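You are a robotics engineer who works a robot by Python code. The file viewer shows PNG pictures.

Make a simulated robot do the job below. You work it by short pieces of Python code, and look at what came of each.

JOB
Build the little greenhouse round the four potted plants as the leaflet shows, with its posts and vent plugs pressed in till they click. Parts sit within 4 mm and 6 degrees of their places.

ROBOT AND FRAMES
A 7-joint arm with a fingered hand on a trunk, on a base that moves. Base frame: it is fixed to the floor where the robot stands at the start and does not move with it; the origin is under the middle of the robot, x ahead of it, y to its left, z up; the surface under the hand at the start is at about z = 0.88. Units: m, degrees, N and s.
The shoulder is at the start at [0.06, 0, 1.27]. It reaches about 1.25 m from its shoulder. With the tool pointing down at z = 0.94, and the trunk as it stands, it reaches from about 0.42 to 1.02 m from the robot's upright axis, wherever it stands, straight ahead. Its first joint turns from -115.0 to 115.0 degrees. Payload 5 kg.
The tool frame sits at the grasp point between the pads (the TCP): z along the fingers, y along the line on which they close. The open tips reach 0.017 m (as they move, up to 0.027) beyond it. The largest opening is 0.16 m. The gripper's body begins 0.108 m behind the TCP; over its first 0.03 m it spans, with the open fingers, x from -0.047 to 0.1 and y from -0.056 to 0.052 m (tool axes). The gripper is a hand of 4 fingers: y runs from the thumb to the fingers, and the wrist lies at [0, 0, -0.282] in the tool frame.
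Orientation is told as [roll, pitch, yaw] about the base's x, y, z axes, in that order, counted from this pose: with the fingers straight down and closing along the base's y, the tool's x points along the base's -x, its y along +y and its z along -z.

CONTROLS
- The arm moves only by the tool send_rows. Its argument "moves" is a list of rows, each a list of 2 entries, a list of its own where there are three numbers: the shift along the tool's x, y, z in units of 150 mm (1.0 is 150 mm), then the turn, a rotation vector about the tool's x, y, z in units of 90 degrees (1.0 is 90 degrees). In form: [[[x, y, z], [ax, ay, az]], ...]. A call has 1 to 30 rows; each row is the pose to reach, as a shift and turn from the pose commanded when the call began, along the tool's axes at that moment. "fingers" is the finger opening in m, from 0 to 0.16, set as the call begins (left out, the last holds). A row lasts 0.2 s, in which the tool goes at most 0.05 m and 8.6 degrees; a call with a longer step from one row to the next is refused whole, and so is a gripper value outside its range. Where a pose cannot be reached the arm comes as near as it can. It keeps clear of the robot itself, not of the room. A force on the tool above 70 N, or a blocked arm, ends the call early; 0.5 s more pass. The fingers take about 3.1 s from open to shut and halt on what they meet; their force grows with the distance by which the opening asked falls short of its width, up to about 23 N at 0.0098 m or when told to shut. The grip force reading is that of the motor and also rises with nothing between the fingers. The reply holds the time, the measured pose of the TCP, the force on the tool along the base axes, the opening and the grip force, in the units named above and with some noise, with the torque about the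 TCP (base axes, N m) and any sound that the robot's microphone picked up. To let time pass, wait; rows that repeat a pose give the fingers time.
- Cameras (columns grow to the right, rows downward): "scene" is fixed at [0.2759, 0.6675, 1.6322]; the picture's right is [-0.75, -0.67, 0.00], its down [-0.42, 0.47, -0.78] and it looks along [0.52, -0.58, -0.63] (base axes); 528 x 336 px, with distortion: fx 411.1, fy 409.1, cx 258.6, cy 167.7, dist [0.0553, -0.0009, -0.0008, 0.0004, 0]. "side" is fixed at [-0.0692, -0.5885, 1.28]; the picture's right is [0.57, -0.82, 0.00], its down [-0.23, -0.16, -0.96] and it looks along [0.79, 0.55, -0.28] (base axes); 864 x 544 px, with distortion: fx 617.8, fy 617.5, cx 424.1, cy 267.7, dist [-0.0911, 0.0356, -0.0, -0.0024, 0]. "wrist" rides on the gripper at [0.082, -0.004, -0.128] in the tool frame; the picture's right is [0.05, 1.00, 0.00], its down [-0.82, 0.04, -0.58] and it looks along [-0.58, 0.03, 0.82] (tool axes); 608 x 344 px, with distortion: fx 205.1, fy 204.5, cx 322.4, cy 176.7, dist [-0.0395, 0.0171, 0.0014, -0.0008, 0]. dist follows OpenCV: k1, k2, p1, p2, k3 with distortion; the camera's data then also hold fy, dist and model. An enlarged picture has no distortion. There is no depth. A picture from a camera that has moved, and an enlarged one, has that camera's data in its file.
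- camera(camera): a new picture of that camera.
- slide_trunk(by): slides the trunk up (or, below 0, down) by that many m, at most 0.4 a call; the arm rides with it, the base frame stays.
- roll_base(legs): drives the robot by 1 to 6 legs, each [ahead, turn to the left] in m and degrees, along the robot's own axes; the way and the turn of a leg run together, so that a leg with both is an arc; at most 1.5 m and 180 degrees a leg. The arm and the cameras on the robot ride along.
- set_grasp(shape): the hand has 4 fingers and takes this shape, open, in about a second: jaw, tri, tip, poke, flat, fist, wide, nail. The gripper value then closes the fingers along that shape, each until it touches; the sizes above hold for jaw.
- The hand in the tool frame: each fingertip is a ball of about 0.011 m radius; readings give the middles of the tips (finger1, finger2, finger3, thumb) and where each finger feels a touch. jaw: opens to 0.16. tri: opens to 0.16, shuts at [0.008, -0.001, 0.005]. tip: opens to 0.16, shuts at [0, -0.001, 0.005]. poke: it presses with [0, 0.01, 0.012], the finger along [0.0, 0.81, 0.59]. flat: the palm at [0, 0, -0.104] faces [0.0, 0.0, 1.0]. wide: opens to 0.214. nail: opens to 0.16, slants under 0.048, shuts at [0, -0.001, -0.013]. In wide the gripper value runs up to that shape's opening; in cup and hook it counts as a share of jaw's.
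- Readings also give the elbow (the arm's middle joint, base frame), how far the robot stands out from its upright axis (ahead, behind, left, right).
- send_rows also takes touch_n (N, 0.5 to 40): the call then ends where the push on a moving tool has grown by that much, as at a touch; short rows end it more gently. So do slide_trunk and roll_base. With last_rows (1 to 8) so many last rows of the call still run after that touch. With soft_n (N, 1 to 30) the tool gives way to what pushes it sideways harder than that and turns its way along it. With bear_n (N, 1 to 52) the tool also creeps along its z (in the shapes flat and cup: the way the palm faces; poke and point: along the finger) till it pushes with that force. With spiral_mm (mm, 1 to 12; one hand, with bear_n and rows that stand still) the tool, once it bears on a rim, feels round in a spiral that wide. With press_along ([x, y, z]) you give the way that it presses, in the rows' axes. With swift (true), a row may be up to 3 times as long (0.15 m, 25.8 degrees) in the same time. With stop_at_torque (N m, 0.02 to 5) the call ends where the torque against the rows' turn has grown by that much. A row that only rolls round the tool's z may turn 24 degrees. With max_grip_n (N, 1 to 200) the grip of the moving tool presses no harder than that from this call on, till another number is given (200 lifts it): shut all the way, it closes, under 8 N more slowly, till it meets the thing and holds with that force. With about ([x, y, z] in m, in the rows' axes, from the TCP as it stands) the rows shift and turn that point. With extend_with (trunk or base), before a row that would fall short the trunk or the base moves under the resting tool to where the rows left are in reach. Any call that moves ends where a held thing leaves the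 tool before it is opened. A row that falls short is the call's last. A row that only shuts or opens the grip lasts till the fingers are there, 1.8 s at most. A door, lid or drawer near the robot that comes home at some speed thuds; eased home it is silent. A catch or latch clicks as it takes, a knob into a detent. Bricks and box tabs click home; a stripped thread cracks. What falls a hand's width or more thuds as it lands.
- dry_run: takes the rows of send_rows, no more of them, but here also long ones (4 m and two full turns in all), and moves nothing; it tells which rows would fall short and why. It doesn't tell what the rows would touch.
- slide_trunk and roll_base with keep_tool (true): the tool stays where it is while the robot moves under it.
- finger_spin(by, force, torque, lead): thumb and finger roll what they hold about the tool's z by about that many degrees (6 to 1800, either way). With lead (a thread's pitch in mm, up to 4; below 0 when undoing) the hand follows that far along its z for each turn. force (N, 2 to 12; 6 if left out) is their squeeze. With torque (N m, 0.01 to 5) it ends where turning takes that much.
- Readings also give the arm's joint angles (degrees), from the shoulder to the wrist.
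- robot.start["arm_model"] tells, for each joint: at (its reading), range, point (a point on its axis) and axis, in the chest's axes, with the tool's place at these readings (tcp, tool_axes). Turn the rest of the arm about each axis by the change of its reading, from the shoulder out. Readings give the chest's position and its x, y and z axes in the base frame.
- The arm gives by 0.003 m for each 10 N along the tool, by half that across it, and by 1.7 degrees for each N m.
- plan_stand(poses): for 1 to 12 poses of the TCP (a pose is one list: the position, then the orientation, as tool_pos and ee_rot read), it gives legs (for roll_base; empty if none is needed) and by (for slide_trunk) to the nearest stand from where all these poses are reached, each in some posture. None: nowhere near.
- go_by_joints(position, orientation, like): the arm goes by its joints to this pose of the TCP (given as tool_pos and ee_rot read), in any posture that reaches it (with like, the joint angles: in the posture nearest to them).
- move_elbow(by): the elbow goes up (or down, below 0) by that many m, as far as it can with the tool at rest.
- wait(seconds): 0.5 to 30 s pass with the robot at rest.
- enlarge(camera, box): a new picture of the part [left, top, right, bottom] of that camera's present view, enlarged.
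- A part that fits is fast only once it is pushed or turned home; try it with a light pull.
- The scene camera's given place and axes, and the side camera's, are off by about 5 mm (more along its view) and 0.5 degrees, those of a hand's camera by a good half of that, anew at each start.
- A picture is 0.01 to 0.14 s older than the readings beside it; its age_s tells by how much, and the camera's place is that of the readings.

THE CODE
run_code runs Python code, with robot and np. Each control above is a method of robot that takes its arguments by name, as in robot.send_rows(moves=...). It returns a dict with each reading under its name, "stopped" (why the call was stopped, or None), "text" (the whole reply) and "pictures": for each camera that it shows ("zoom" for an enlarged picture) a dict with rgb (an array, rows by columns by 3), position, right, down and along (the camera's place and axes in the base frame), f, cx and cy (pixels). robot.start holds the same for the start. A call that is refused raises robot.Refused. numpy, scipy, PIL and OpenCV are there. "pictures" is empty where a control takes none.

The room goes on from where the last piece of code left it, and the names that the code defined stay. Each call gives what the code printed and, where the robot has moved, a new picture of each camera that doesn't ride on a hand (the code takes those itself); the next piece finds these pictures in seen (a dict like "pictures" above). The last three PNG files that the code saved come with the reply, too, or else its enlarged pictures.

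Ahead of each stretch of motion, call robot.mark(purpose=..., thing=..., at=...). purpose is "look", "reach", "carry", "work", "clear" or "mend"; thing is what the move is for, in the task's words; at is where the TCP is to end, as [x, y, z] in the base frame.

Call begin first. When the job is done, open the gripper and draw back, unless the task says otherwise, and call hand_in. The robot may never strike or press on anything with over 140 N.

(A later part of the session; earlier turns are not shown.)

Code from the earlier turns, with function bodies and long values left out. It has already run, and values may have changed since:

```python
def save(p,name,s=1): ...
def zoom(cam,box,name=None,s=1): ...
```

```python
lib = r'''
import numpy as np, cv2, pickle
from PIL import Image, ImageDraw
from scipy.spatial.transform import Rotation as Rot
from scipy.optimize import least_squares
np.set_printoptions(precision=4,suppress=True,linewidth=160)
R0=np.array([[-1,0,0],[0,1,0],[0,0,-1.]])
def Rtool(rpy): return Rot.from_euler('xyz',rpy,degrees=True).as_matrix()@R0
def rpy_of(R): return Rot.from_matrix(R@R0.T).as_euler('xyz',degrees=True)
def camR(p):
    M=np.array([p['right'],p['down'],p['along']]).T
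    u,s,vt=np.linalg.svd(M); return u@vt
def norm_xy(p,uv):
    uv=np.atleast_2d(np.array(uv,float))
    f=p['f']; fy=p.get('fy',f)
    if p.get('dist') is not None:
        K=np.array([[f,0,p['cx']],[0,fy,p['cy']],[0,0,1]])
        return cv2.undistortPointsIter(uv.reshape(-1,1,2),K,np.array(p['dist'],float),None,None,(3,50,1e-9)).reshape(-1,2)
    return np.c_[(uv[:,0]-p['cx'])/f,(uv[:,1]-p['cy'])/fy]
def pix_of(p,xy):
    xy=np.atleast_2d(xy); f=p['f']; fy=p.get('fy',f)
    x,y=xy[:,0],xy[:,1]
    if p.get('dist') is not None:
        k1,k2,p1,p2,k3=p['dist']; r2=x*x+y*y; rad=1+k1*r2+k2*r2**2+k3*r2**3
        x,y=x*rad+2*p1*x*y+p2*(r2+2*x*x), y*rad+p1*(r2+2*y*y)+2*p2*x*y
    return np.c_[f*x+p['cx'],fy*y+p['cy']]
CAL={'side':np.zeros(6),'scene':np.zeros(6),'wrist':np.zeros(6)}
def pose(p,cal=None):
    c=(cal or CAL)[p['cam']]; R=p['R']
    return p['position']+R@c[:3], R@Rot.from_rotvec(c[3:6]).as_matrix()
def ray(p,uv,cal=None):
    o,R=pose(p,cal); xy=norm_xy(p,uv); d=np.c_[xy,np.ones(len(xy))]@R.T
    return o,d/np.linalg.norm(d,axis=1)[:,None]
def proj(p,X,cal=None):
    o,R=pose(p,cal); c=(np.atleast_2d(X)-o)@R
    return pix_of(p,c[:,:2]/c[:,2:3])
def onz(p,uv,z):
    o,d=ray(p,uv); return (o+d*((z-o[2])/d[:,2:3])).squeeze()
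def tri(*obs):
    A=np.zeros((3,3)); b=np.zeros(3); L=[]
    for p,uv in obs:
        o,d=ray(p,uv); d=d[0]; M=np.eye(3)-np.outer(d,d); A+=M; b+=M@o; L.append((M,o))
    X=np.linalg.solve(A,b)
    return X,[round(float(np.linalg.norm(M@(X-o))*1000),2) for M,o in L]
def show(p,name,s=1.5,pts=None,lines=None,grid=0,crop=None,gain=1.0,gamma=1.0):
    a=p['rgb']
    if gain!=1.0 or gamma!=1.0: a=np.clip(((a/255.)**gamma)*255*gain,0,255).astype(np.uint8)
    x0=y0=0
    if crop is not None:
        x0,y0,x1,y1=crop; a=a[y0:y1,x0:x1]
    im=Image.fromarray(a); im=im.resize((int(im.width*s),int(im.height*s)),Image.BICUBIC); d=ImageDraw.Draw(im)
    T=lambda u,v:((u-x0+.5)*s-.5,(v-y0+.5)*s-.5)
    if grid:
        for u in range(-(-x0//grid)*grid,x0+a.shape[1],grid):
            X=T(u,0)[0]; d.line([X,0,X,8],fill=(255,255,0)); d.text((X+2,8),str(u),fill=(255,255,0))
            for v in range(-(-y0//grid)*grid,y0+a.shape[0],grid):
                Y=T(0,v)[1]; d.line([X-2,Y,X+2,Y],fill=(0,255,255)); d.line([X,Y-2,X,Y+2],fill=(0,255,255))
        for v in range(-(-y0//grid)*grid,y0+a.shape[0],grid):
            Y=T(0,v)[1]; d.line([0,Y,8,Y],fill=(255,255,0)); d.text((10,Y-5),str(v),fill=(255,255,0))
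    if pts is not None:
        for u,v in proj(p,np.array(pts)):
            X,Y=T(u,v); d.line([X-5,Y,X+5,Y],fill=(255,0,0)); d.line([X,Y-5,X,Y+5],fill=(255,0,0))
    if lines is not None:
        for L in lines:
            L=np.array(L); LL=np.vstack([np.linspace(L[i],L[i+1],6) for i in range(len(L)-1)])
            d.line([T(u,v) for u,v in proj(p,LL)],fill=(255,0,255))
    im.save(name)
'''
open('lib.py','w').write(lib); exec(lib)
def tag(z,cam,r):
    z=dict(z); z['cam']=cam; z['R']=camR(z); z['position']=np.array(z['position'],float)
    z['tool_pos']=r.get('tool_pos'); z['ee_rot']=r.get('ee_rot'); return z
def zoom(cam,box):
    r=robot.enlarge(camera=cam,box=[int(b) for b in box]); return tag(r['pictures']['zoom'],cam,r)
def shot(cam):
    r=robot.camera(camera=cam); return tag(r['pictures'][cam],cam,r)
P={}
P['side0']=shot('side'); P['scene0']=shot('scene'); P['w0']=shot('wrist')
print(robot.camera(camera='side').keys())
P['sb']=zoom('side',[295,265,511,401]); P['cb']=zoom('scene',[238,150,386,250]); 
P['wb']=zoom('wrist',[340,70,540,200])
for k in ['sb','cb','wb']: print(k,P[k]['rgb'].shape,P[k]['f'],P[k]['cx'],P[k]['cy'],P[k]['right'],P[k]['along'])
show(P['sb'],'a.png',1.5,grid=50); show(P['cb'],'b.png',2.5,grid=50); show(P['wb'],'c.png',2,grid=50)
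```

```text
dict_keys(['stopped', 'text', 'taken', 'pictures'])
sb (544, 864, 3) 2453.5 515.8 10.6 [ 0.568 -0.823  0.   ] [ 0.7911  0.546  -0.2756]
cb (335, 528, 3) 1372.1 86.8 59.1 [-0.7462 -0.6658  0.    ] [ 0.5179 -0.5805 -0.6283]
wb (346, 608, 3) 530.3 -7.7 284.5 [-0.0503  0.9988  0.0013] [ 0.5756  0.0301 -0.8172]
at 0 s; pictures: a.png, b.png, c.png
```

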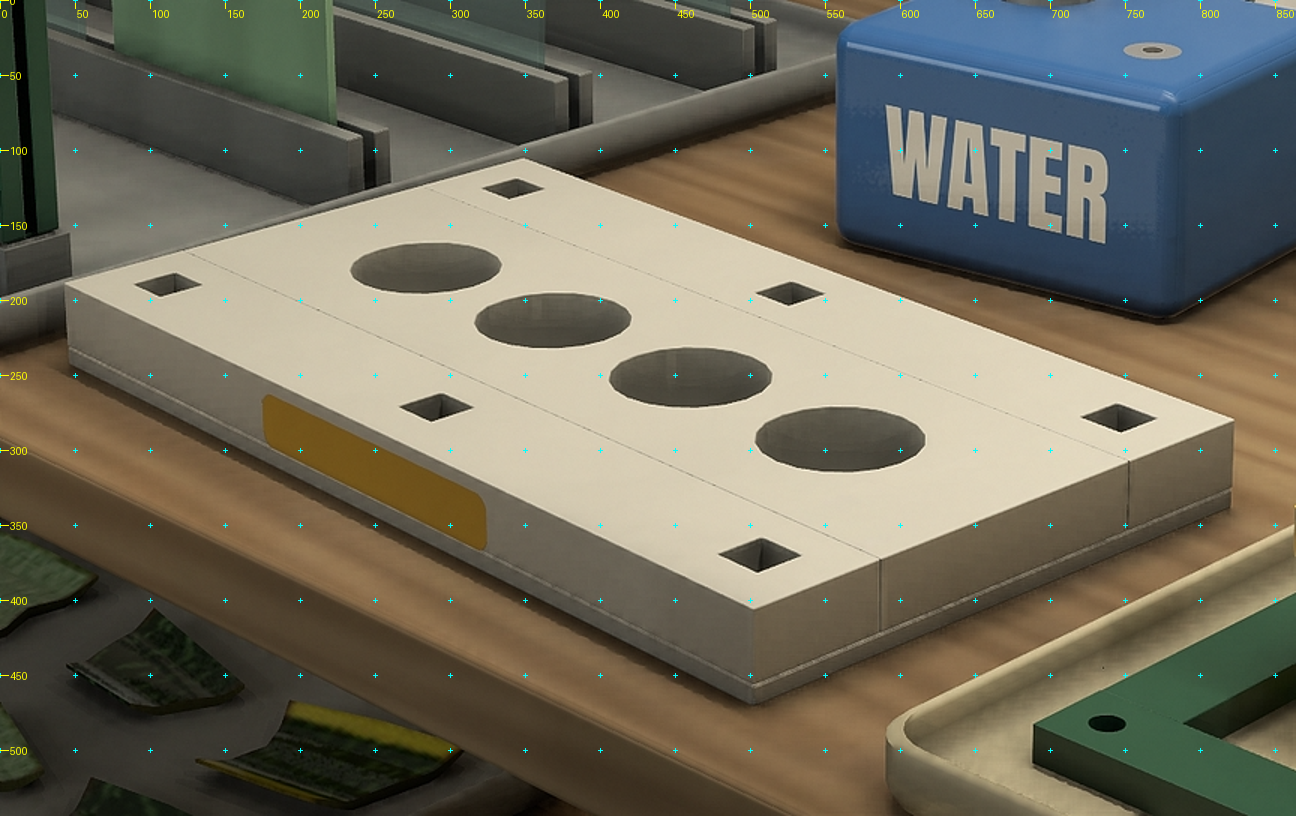

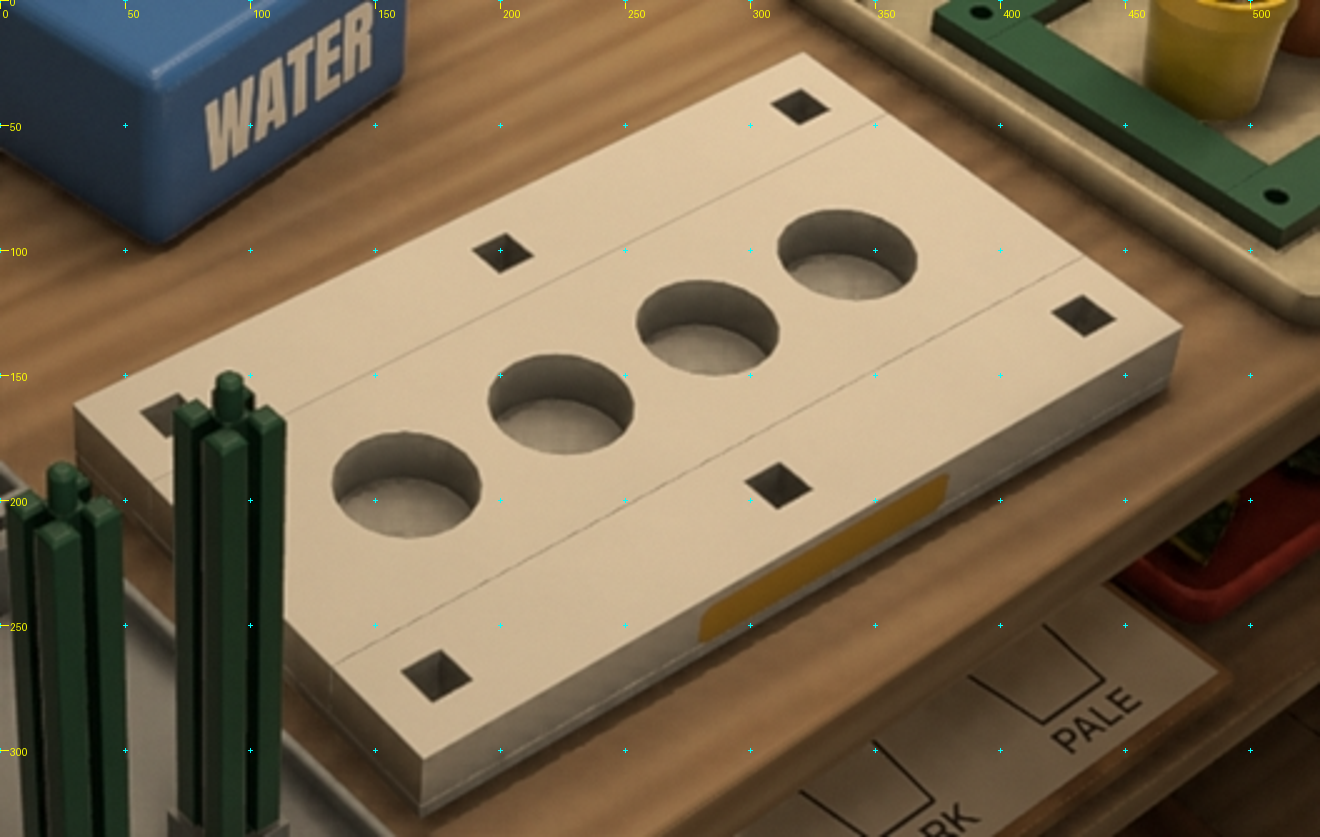

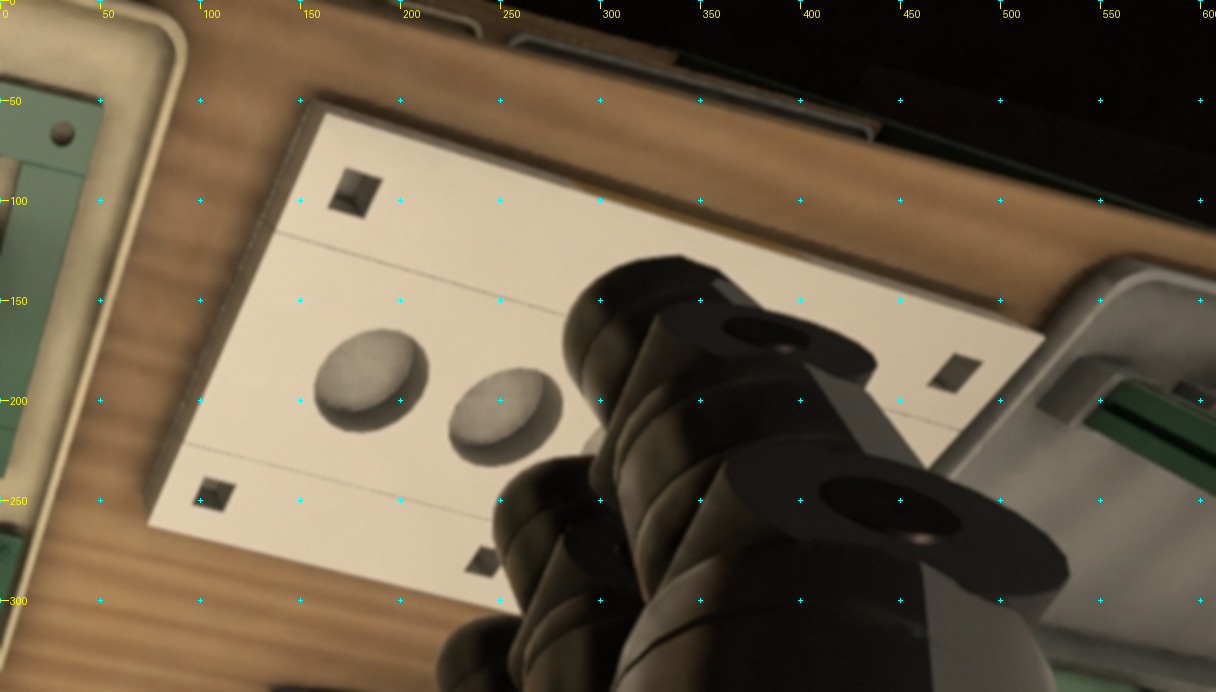

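```python
lib2=r'''
from scipy import ndimage as ndi
def D(x,y,s,x0=0,y0=0): return np.array([(x+.5)/s-.5+x0,(y+.5)/s-.5+y0])
def blob(p,uv,rad,frac=0.5,ch=None,dark=True,ret=False,up=4):
    a=p['rgb'].astype(float); g=a.mean(2) if ch is None else a@np.array(ch,float)
    u,v=int(round(uv[0])),int(round(uv[1])); rx,ry=(rad,rad) if np.isscalar(rad) else rad
    x0,y0=max(u-rx,0),max(v-ry,0); w=g[y0:v+ry+1,x0:u+rx+1]
    if not dark: w=-w
    W=cv2.resize(w,None,fx=up,fy=up,interpolation=cv2.INTER_CUBIC)
    bg=np.median(np.r_[W[0],W[-1],W[:,0],W[:,-1]])
    cy,cx=int((v-y0+.5)*up),int((u-x0+.5)*up)
    fg=np.median(W[cy-up:cy+up+1,cx-up:cx+up+1])
    for it in range(2):
        lab,n=ndi.label(W<bg+(fg-bg)*frac); m=ndi.binary_fill_holes(lab==lab[cy,cx]); fg=np.percentile(W[m],70)
    yy,xx=np.nonzero(m); c=np.array([(xx.mean()+.5)/up-.5+x0,(yy.mean()+.5)/up-.5+y0])
    if ret:
        cs,_=cv2.findContours(m.astype(np.uint8),cv2.RETR_EXTERNAL,cv2.CHAIN_APPROX_NONE)
        return c,(cs[0][:,0,:]+.5)/up-.5+[x0,y0]
    return c
'''
open('lib2.py','w').write(lib2); exec(lib2)
OBS=[]  # (name,pic,uv)
def add(n,p,uv): OBS.append((n,p,np.array(uv,float)))
sb={'FL':(168,284),'FM':(436,407),'FR':(760,555),'BL':(513,188),'BM':(790,294),'BR':(1119,418),'H1':(426,268),'H2':(553,320),'H3':(690,377),'H4':(840,439)}
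cb={'FL':(437,676),'FM':(778,485),'FR':(1083,315),'BM':(503,252),'BR':(800,107),'H1':(407,484),'H2':(561,404),'H3':(708,327),'H4':(847,254)}
wb={'FL':(955,373),'FR':(355,193),'BR':(214,494),'H4':(371,380),'H3':(505,416)}
CT={}
for key,dd,s,rs,rh in [('sb',sb,1.5,(34,18),(66,30)),('cb',cb,2.5,(19,15),(36,27)),('wb',wb,2,(18,16),(34,30))]:
    for n,xy in dd.items():
        c,ct=blob(P[key],D(*xy,s),rh if n[0]=='H' else rs,frac=0.5 if n[0]!='H' or key=='sb' else 0.45,ret=True); CT[key,n]=ct
        print(key,n,c,c-D(*xy,s))
        add(n,P[key],c)
for n in sb:
    o=[(p,uv) for m,p,uv in OBS if m==n]
    if len(o)>1: print(n,tri(*o), tri(*o[:2]))
```

```text
sb FL [111.3471 189.3524] [-0.4862  0.1857]
sb FM [290.3378 271.0728] [-0.1622 -0.0938]
sb FR [506.1051 369.5481] [-0.3949 -0.2852]
sb BL [341.5595 125.332 ] [-0.2738  0.1654]
sb BM [526.2505 195.2236] [-0.2495 -0.6098]
sb BR [745.5006 278.1545] [-0.3327 -0.3455]
sb H1 [283.5615 178.2853] [-0.2718 -0.2147]
sb H2 [368.1886 213.2844] [-0.3114  0.1177]
sb H3 [459.9644 251.2699] [0.1311 0.1032]
sb H4 [559.7133 292.5543] [-0.12    0.0543]
cb FL [174.2056 270.0605] [-0.2944 -0.0395]
cb FM [310.9405 193.9103] [0.0405 0.2103]
cb FR [432.9537 125.9955] [0.0537 0.2955]
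cb BM [200.6786 100.8556] [-0.2214  0.3556]
cb BR [319.5932  42.3351] [-0.1068 -0.1649]
cb H1 [162.2159 193.5365] [-0.2841  0.2365]
cb H2 [224.0379 161.2191] [-0.0621 -0.0809]
cb H3 [282.6858 130.5823] [-0.2142  0.0823]
cb H4 [338.5704 101.3726] [0.0704 0.0726]
wb FL [476.9867 186.3127] [-0.2633  0.0627]
wb FR [177.1142  96.2638] [-0.1358  0.0138]
wb BR [106.5344 246.914 ] [-0.2156  0.164 ]
wb H4 [185.4021 190.1233] [0.1521 0.3733]
wb H3 [252.6077 208.3866] [0.3577 0.6366]
FL (array([0.6664, 0.1354, 0.908 ]), [1.25, 2.37, 1.64]) (array([0.6677, 0.1352, 0.9076]), [1.61, 1.61])
FM (array([0.6386, 0.0086, 0.9082]), [2.03, 2.03]) (array([0.6386, 0.0086, 0.9082]), [2.03, 2.03])
FR (array([ 0.6089, -0.1168,  0.9093]), [2.38, 2.78, 1.34]) (array([ 0.6095, -0.1177,  0.9087]), [2.43, 2.43])
BM (array([ 0.7654, -0.0199,  0.9084]), [2.41, 2.41]) (array([ 0.7654, -0.0199,  0.9084]), [2.41, 2.41])
BR (array([ 0.7349, -0.1451,  0.9094]), [2.41, 3.77, 2.28]) (array([ 0.7363, -0.1462,  0.909 ]), [2.84, 2.84])
H1 (array([0.7221, 0.082 , 0.9078]), [1.93, 1.93]) (array([0.7221, 0.082 , 0.9078]), [1.93, 1.93])
H2 (array([0.7086, 0.0236, 0.9081]), [2.13, 2.13]) (array([0.7086, 0.0236, 0.9081]), [2.13, 2.13])
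H3 (array([ 0.6938, -0.0341,  0.9088]), [1.94, 3.17, 2.0]) (array([ 0.6952, -0.0348,  0.9083]), [2.32, 2.32])
H4 (array([ 0.6805, -0.0923,  0.9091]), [2.21, 3.3, 1.98]) (array([ 0.6818, -0.0932,  0.9086]), [2.52, 2.52])
at 0 s; pictures: none, as the robot has not moved
```

```python
P['sp']=zoom('side',[200,195,344,285]); P['sp2']=zoom('side',[200,240,344,330]); P['cp']=zoom('scene',[135,188,275,277]); P['cp2']=zoom('scene',[135,230,285,325])
show(P['sp'],'a.png',2.5,grid=50,crop=(80,0,640,280),gamma=0.7); show(P['cp'],'b.png',2.5,grid=50,gamma=0.7); show(P['sp2'],'c.png',2.5,grid=50,crop=(80,190,660,540),gamma=0.7)
```

```text
at 0 s; pictures: a.png, b.png, c.png
```

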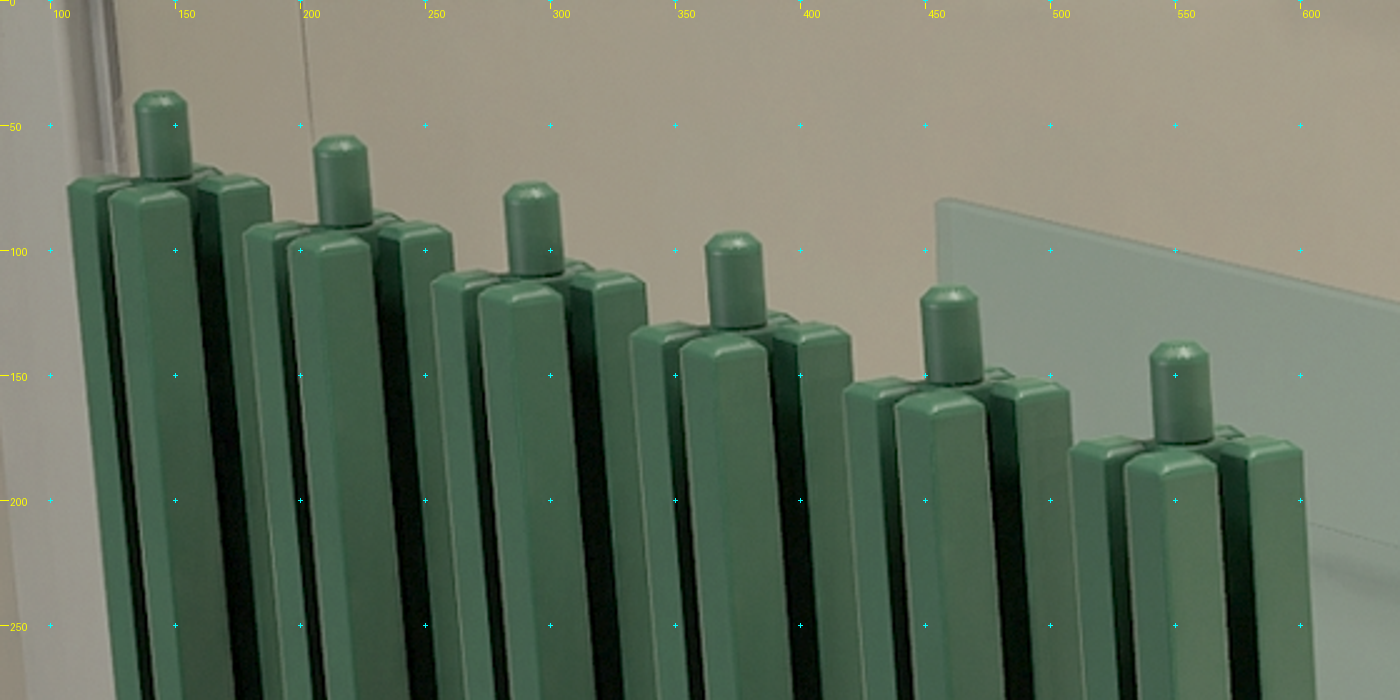

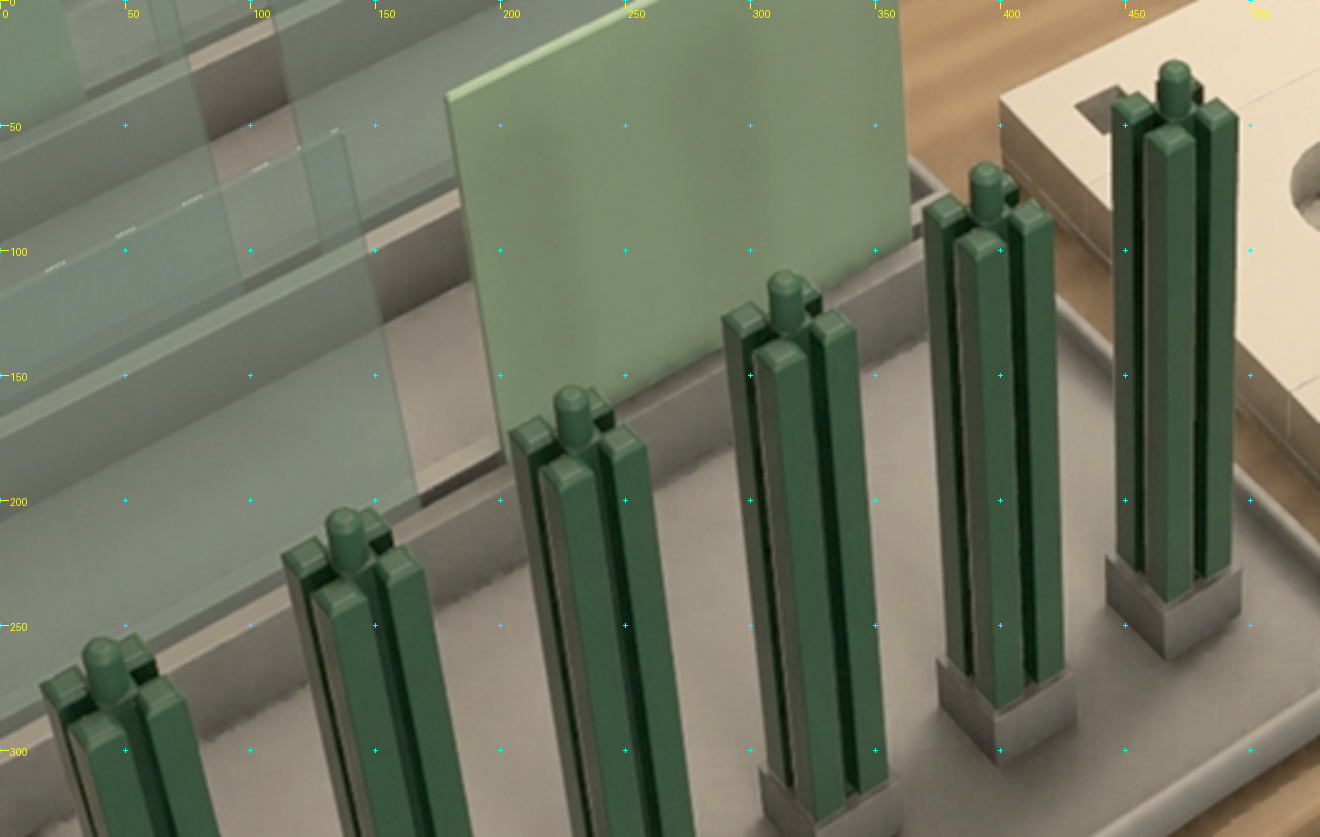

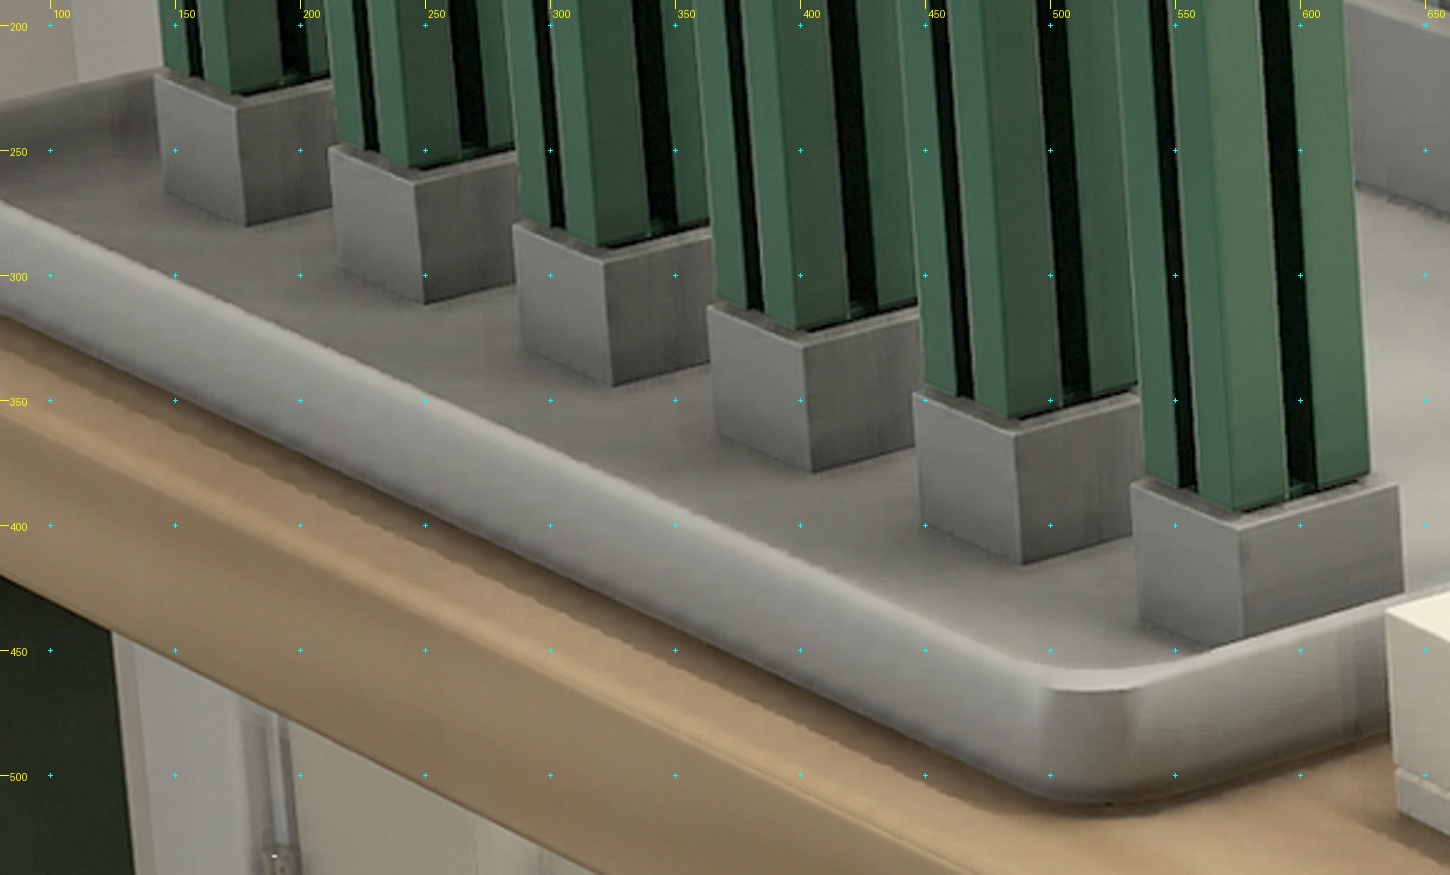

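```python
for i,(a,b) in enumerate(zip([(1179,344),(948,288),(733,234),(530,184),(340,138),(161,93)],[(1175,67),(986,170),(785,278),(571,393),(343,516),(101,646)])):
    add(f'P{i+1}',P['sp'],D(*a,2.5,80,0)); add(f'P{i+1}',P['cp'],D(*b,2.5))
def T3(n): return tri(*[(p,uv) for m,p,uv in OBS if m==n])
for i in range(6): print(i+1,T3(f'P{i+1}'))
P['sg']=zoom('side',[270,190,430,290]); P['cg']=zoom('scene',[75,130,240,235])
show(P['sg'],'a.png',1.75,grid=50,gamma=0.8); show(P['cg'],'b.png',2.75,grid=50,gamma=0.7)
```

```text
1 (array([0.6789, 0.2111, 1.0675]), [1.51, 1.51])
2 (array([0.6876, 0.2606, 1.0673]), [1.35, 1.35])
3 (array([0.6966, 0.3099, 1.0673]), [1.18, 1.18])
4 (array([0.7056, 0.3593, 1.0671]), [1.06, 1.06])
5 (array([0.7148, 0.4086, 1.0667]), [0.88, 0.88])
6 (array([0.7239, 0.4577, 1.0666]), [0.67, 0.67])
at 0 s; pictures: a.png, b.png
```

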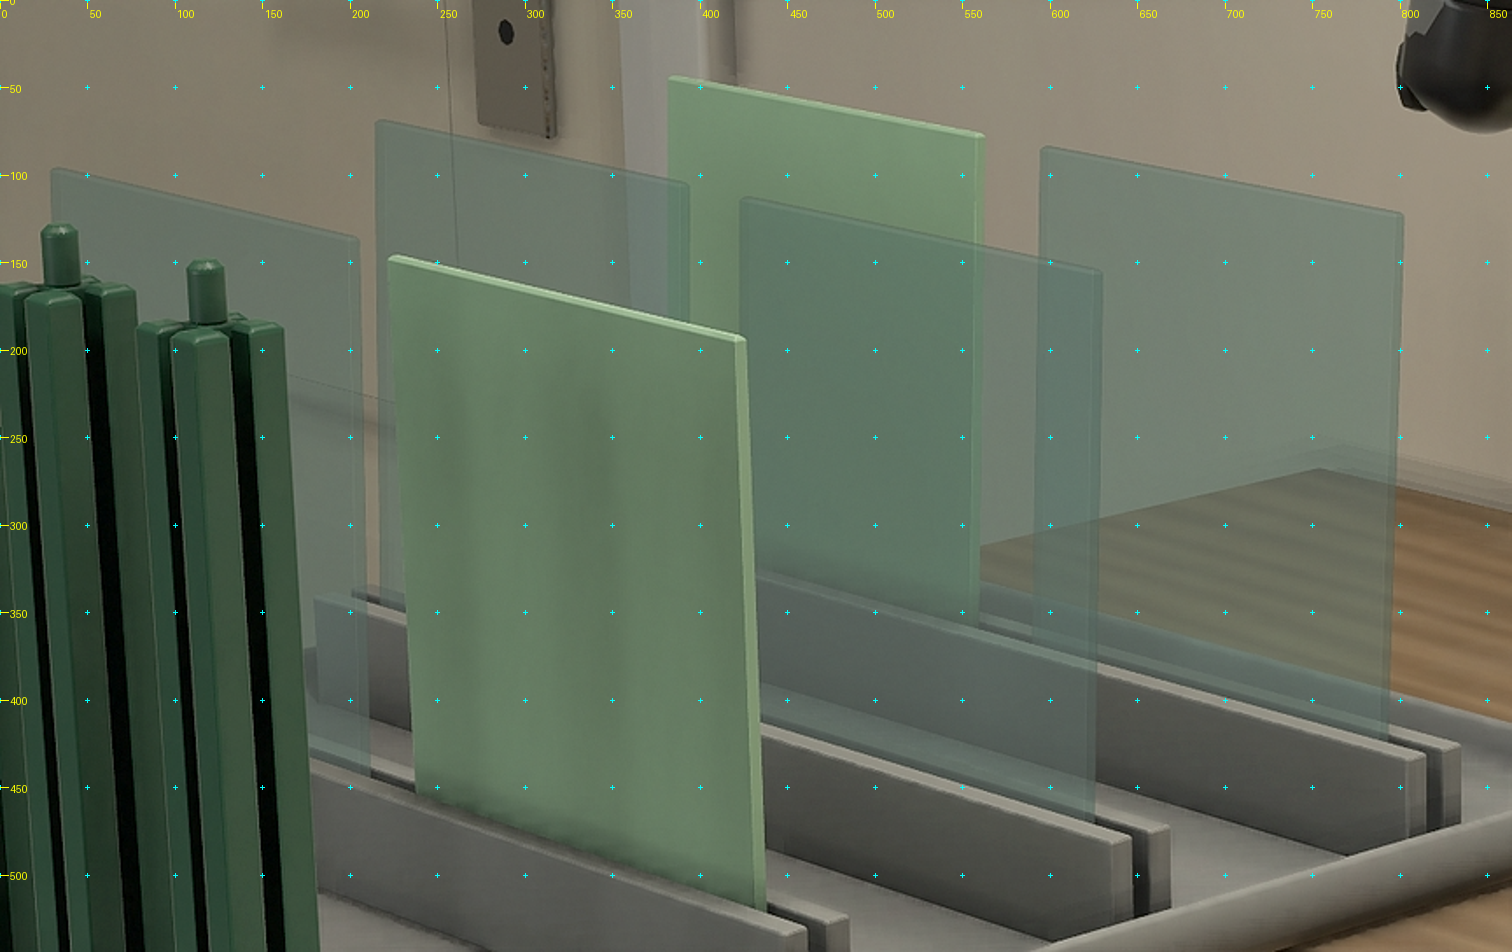

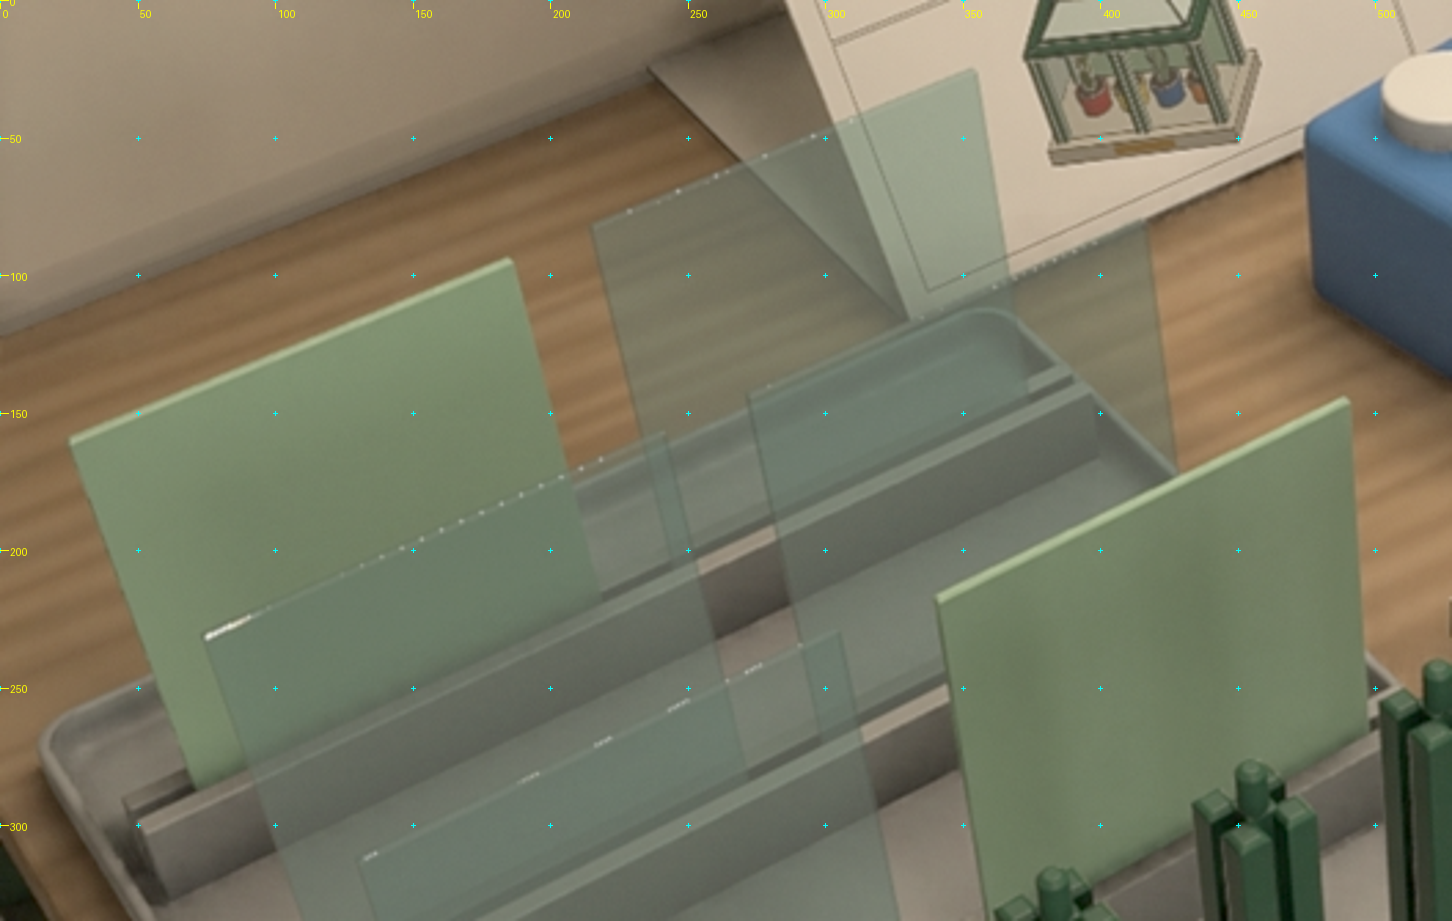

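```python
pn={'G1':[((393,254),(937,596)),((741,335),(1349,397))],
    'C1':[((56,167),(358,857)),((355,236),(839,630))],
    'C2':[((745,196),(748,394)),((1098,269),(1146,218))],
    'C3':[((380,119),(204,635)),((685,182),(665,431))],
    'C4':[((1045,146),(592,224)),((1400,212),(974,68))],
    'G2':[((673,75),(70,439)),((981,132),(512,257))]}
for n,(l,r) in pn.items():
    for sfx,(a,b) in (('l',l),('r',r)):
        add(n+sfx,P['sg'],D(*a,1.75)); add(n+sfx,P['cg'],D(*b,2.75))
    a,b=T3(n+'l'),T3(n+'r'); print(n,a,b,np.linalg.norm(a[0]-b[0]))
P['st']=zoom('side',[455,330,735,490]); P['ct']=zoom('scene',[285,72,462,190]); P['wt']=zoom('wrist',[170,35,365,255])
show(P['st'],'a.png',1.75,grid=50); show(P['ct'],'b.png',2.75,grid=50,gamma=0.8); show(P['wt'],'c.png',2.5,grid=50)
```

```text
G1 (array([0.8174, 0.3012, 1.0361]), [1.62, 1.62]) (array([0.7954, 0.1824, 1.0366]), [1.74, 1.74]) 0.12087892370542863
C1 (array([0.8495, 0.442 , 1.0352]), [1.22, 1.22]) (array([0.8275, 0.3234, 1.0353]), [0.8, 0.8]) 0.12058254127593948
C2 (array([0.9126, 0.2843, 1.036 ]), [1.77, 1.77]) (array([0.8907, 0.1655, 1.0365]), [2.0, 2.0]) 0.12087803875901955
C3 (array([0.939 , 0.426 , 1.0353]), [1.17, 1.17]) (array([0.9173, 0.3071, 1.0357]), [1.37, 1.37]) 0.1208110884064991
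C4 (array([1.0018, 0.2682, 1.0363]), [2.16, 2.16]) (array([0.9806, 0.15  , 1.0366]), [2.24, 2.24]) 0.12003929525785817
G2 (array([1.0276, 0.41  , 1.0357]), [1.51, 1.51]) (array([1.0059, 0.2913, 1.0365]), [1.87, 1.87]) 0.12061784123981083
at 0 s; pictures: a.png, b.png, c.png
```

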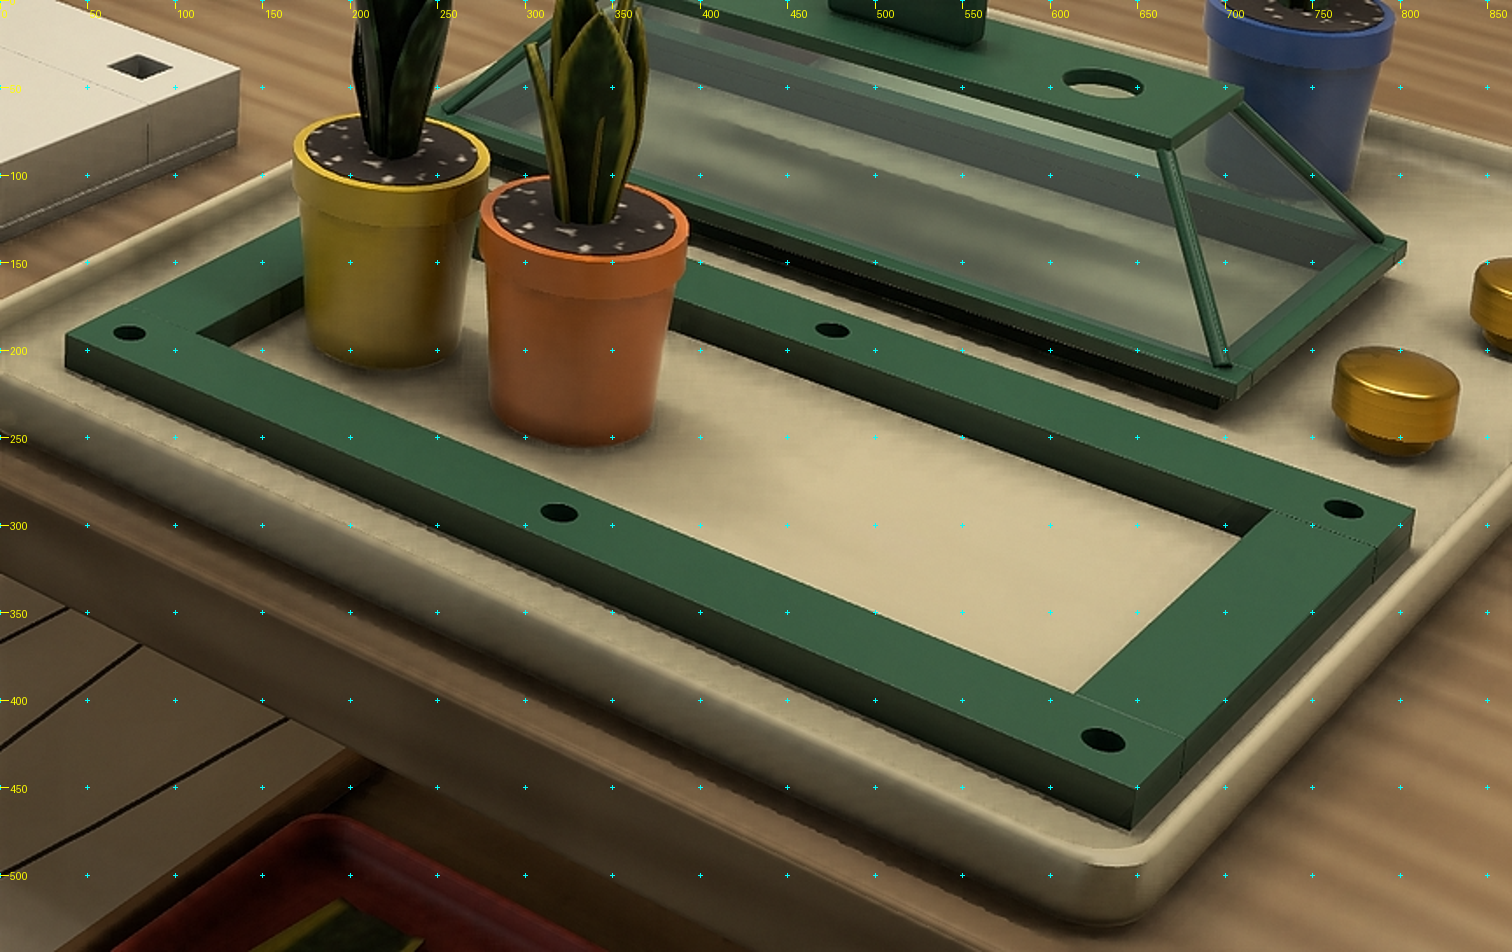

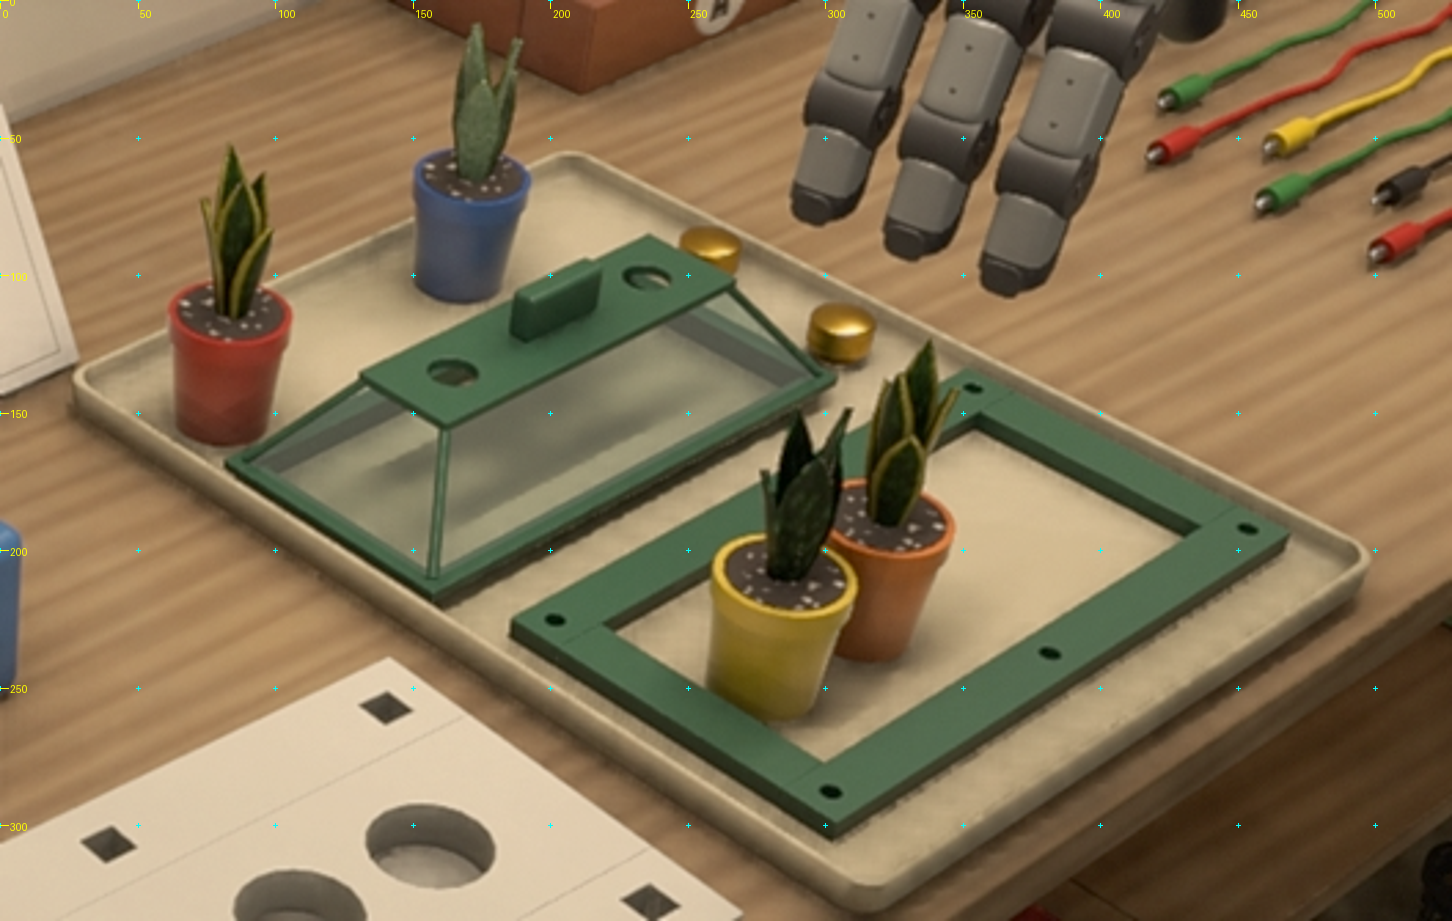

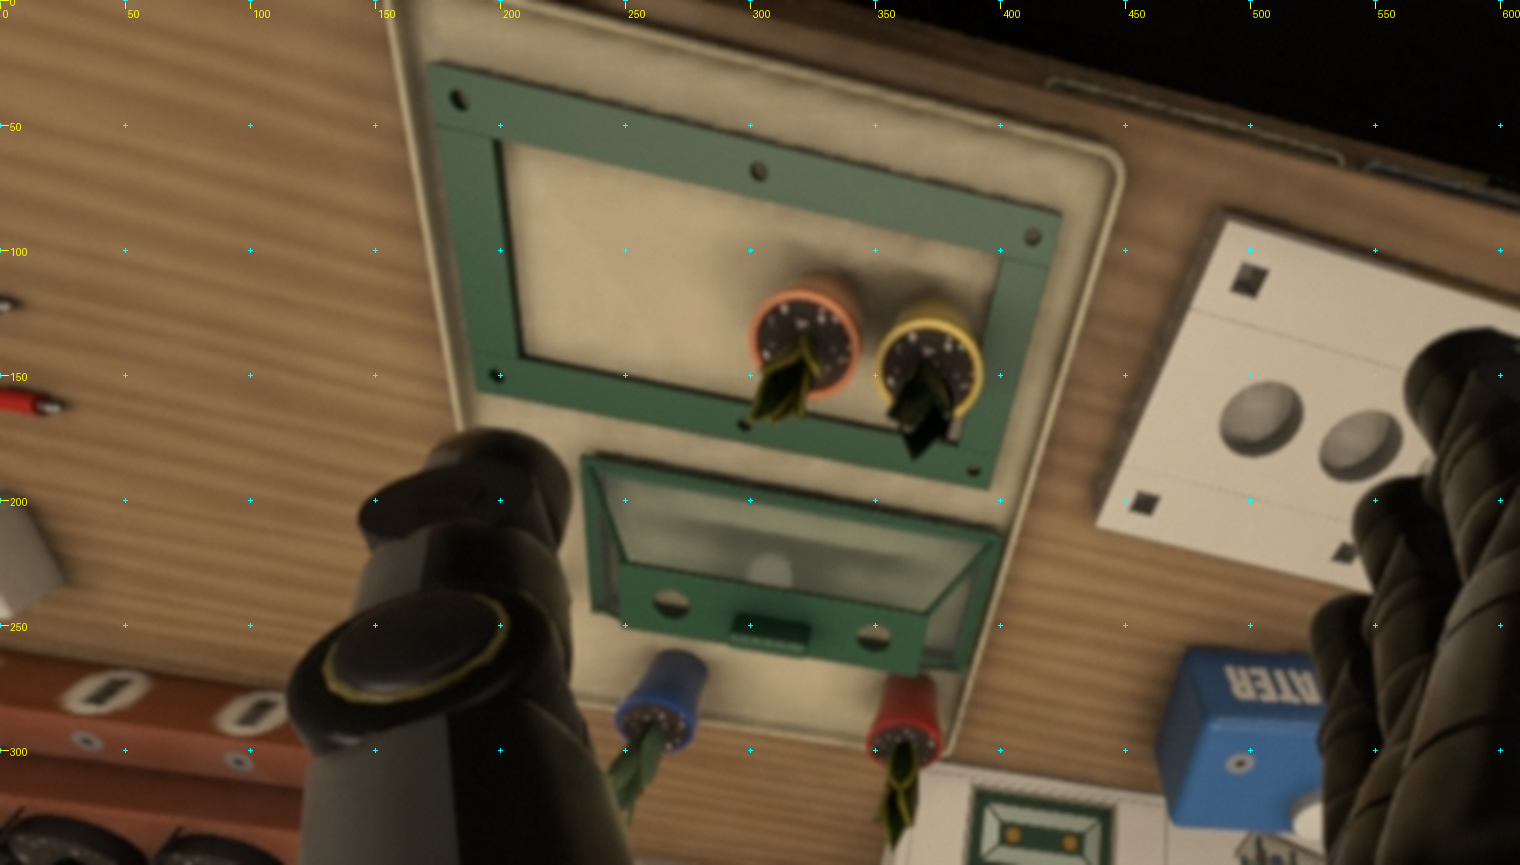

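```python
P['sr']=zoom('side',[535,250,775,410]); show(P['sr'],'a.png',1.75,grid=50,gamma=0.85)
P['sh']=zoom('side',[400,0,620,230]); show(P['sh'],'b.png',1.75,grid=50,gamma=0.6)
P['ch']=zoom('scene',[360,0,480,115]); show(P['ch'],'c.png',2.5,grid=50,gamma=0.7)
```

```text
at 0 s; pictures: a.png, b.png, c.png
```

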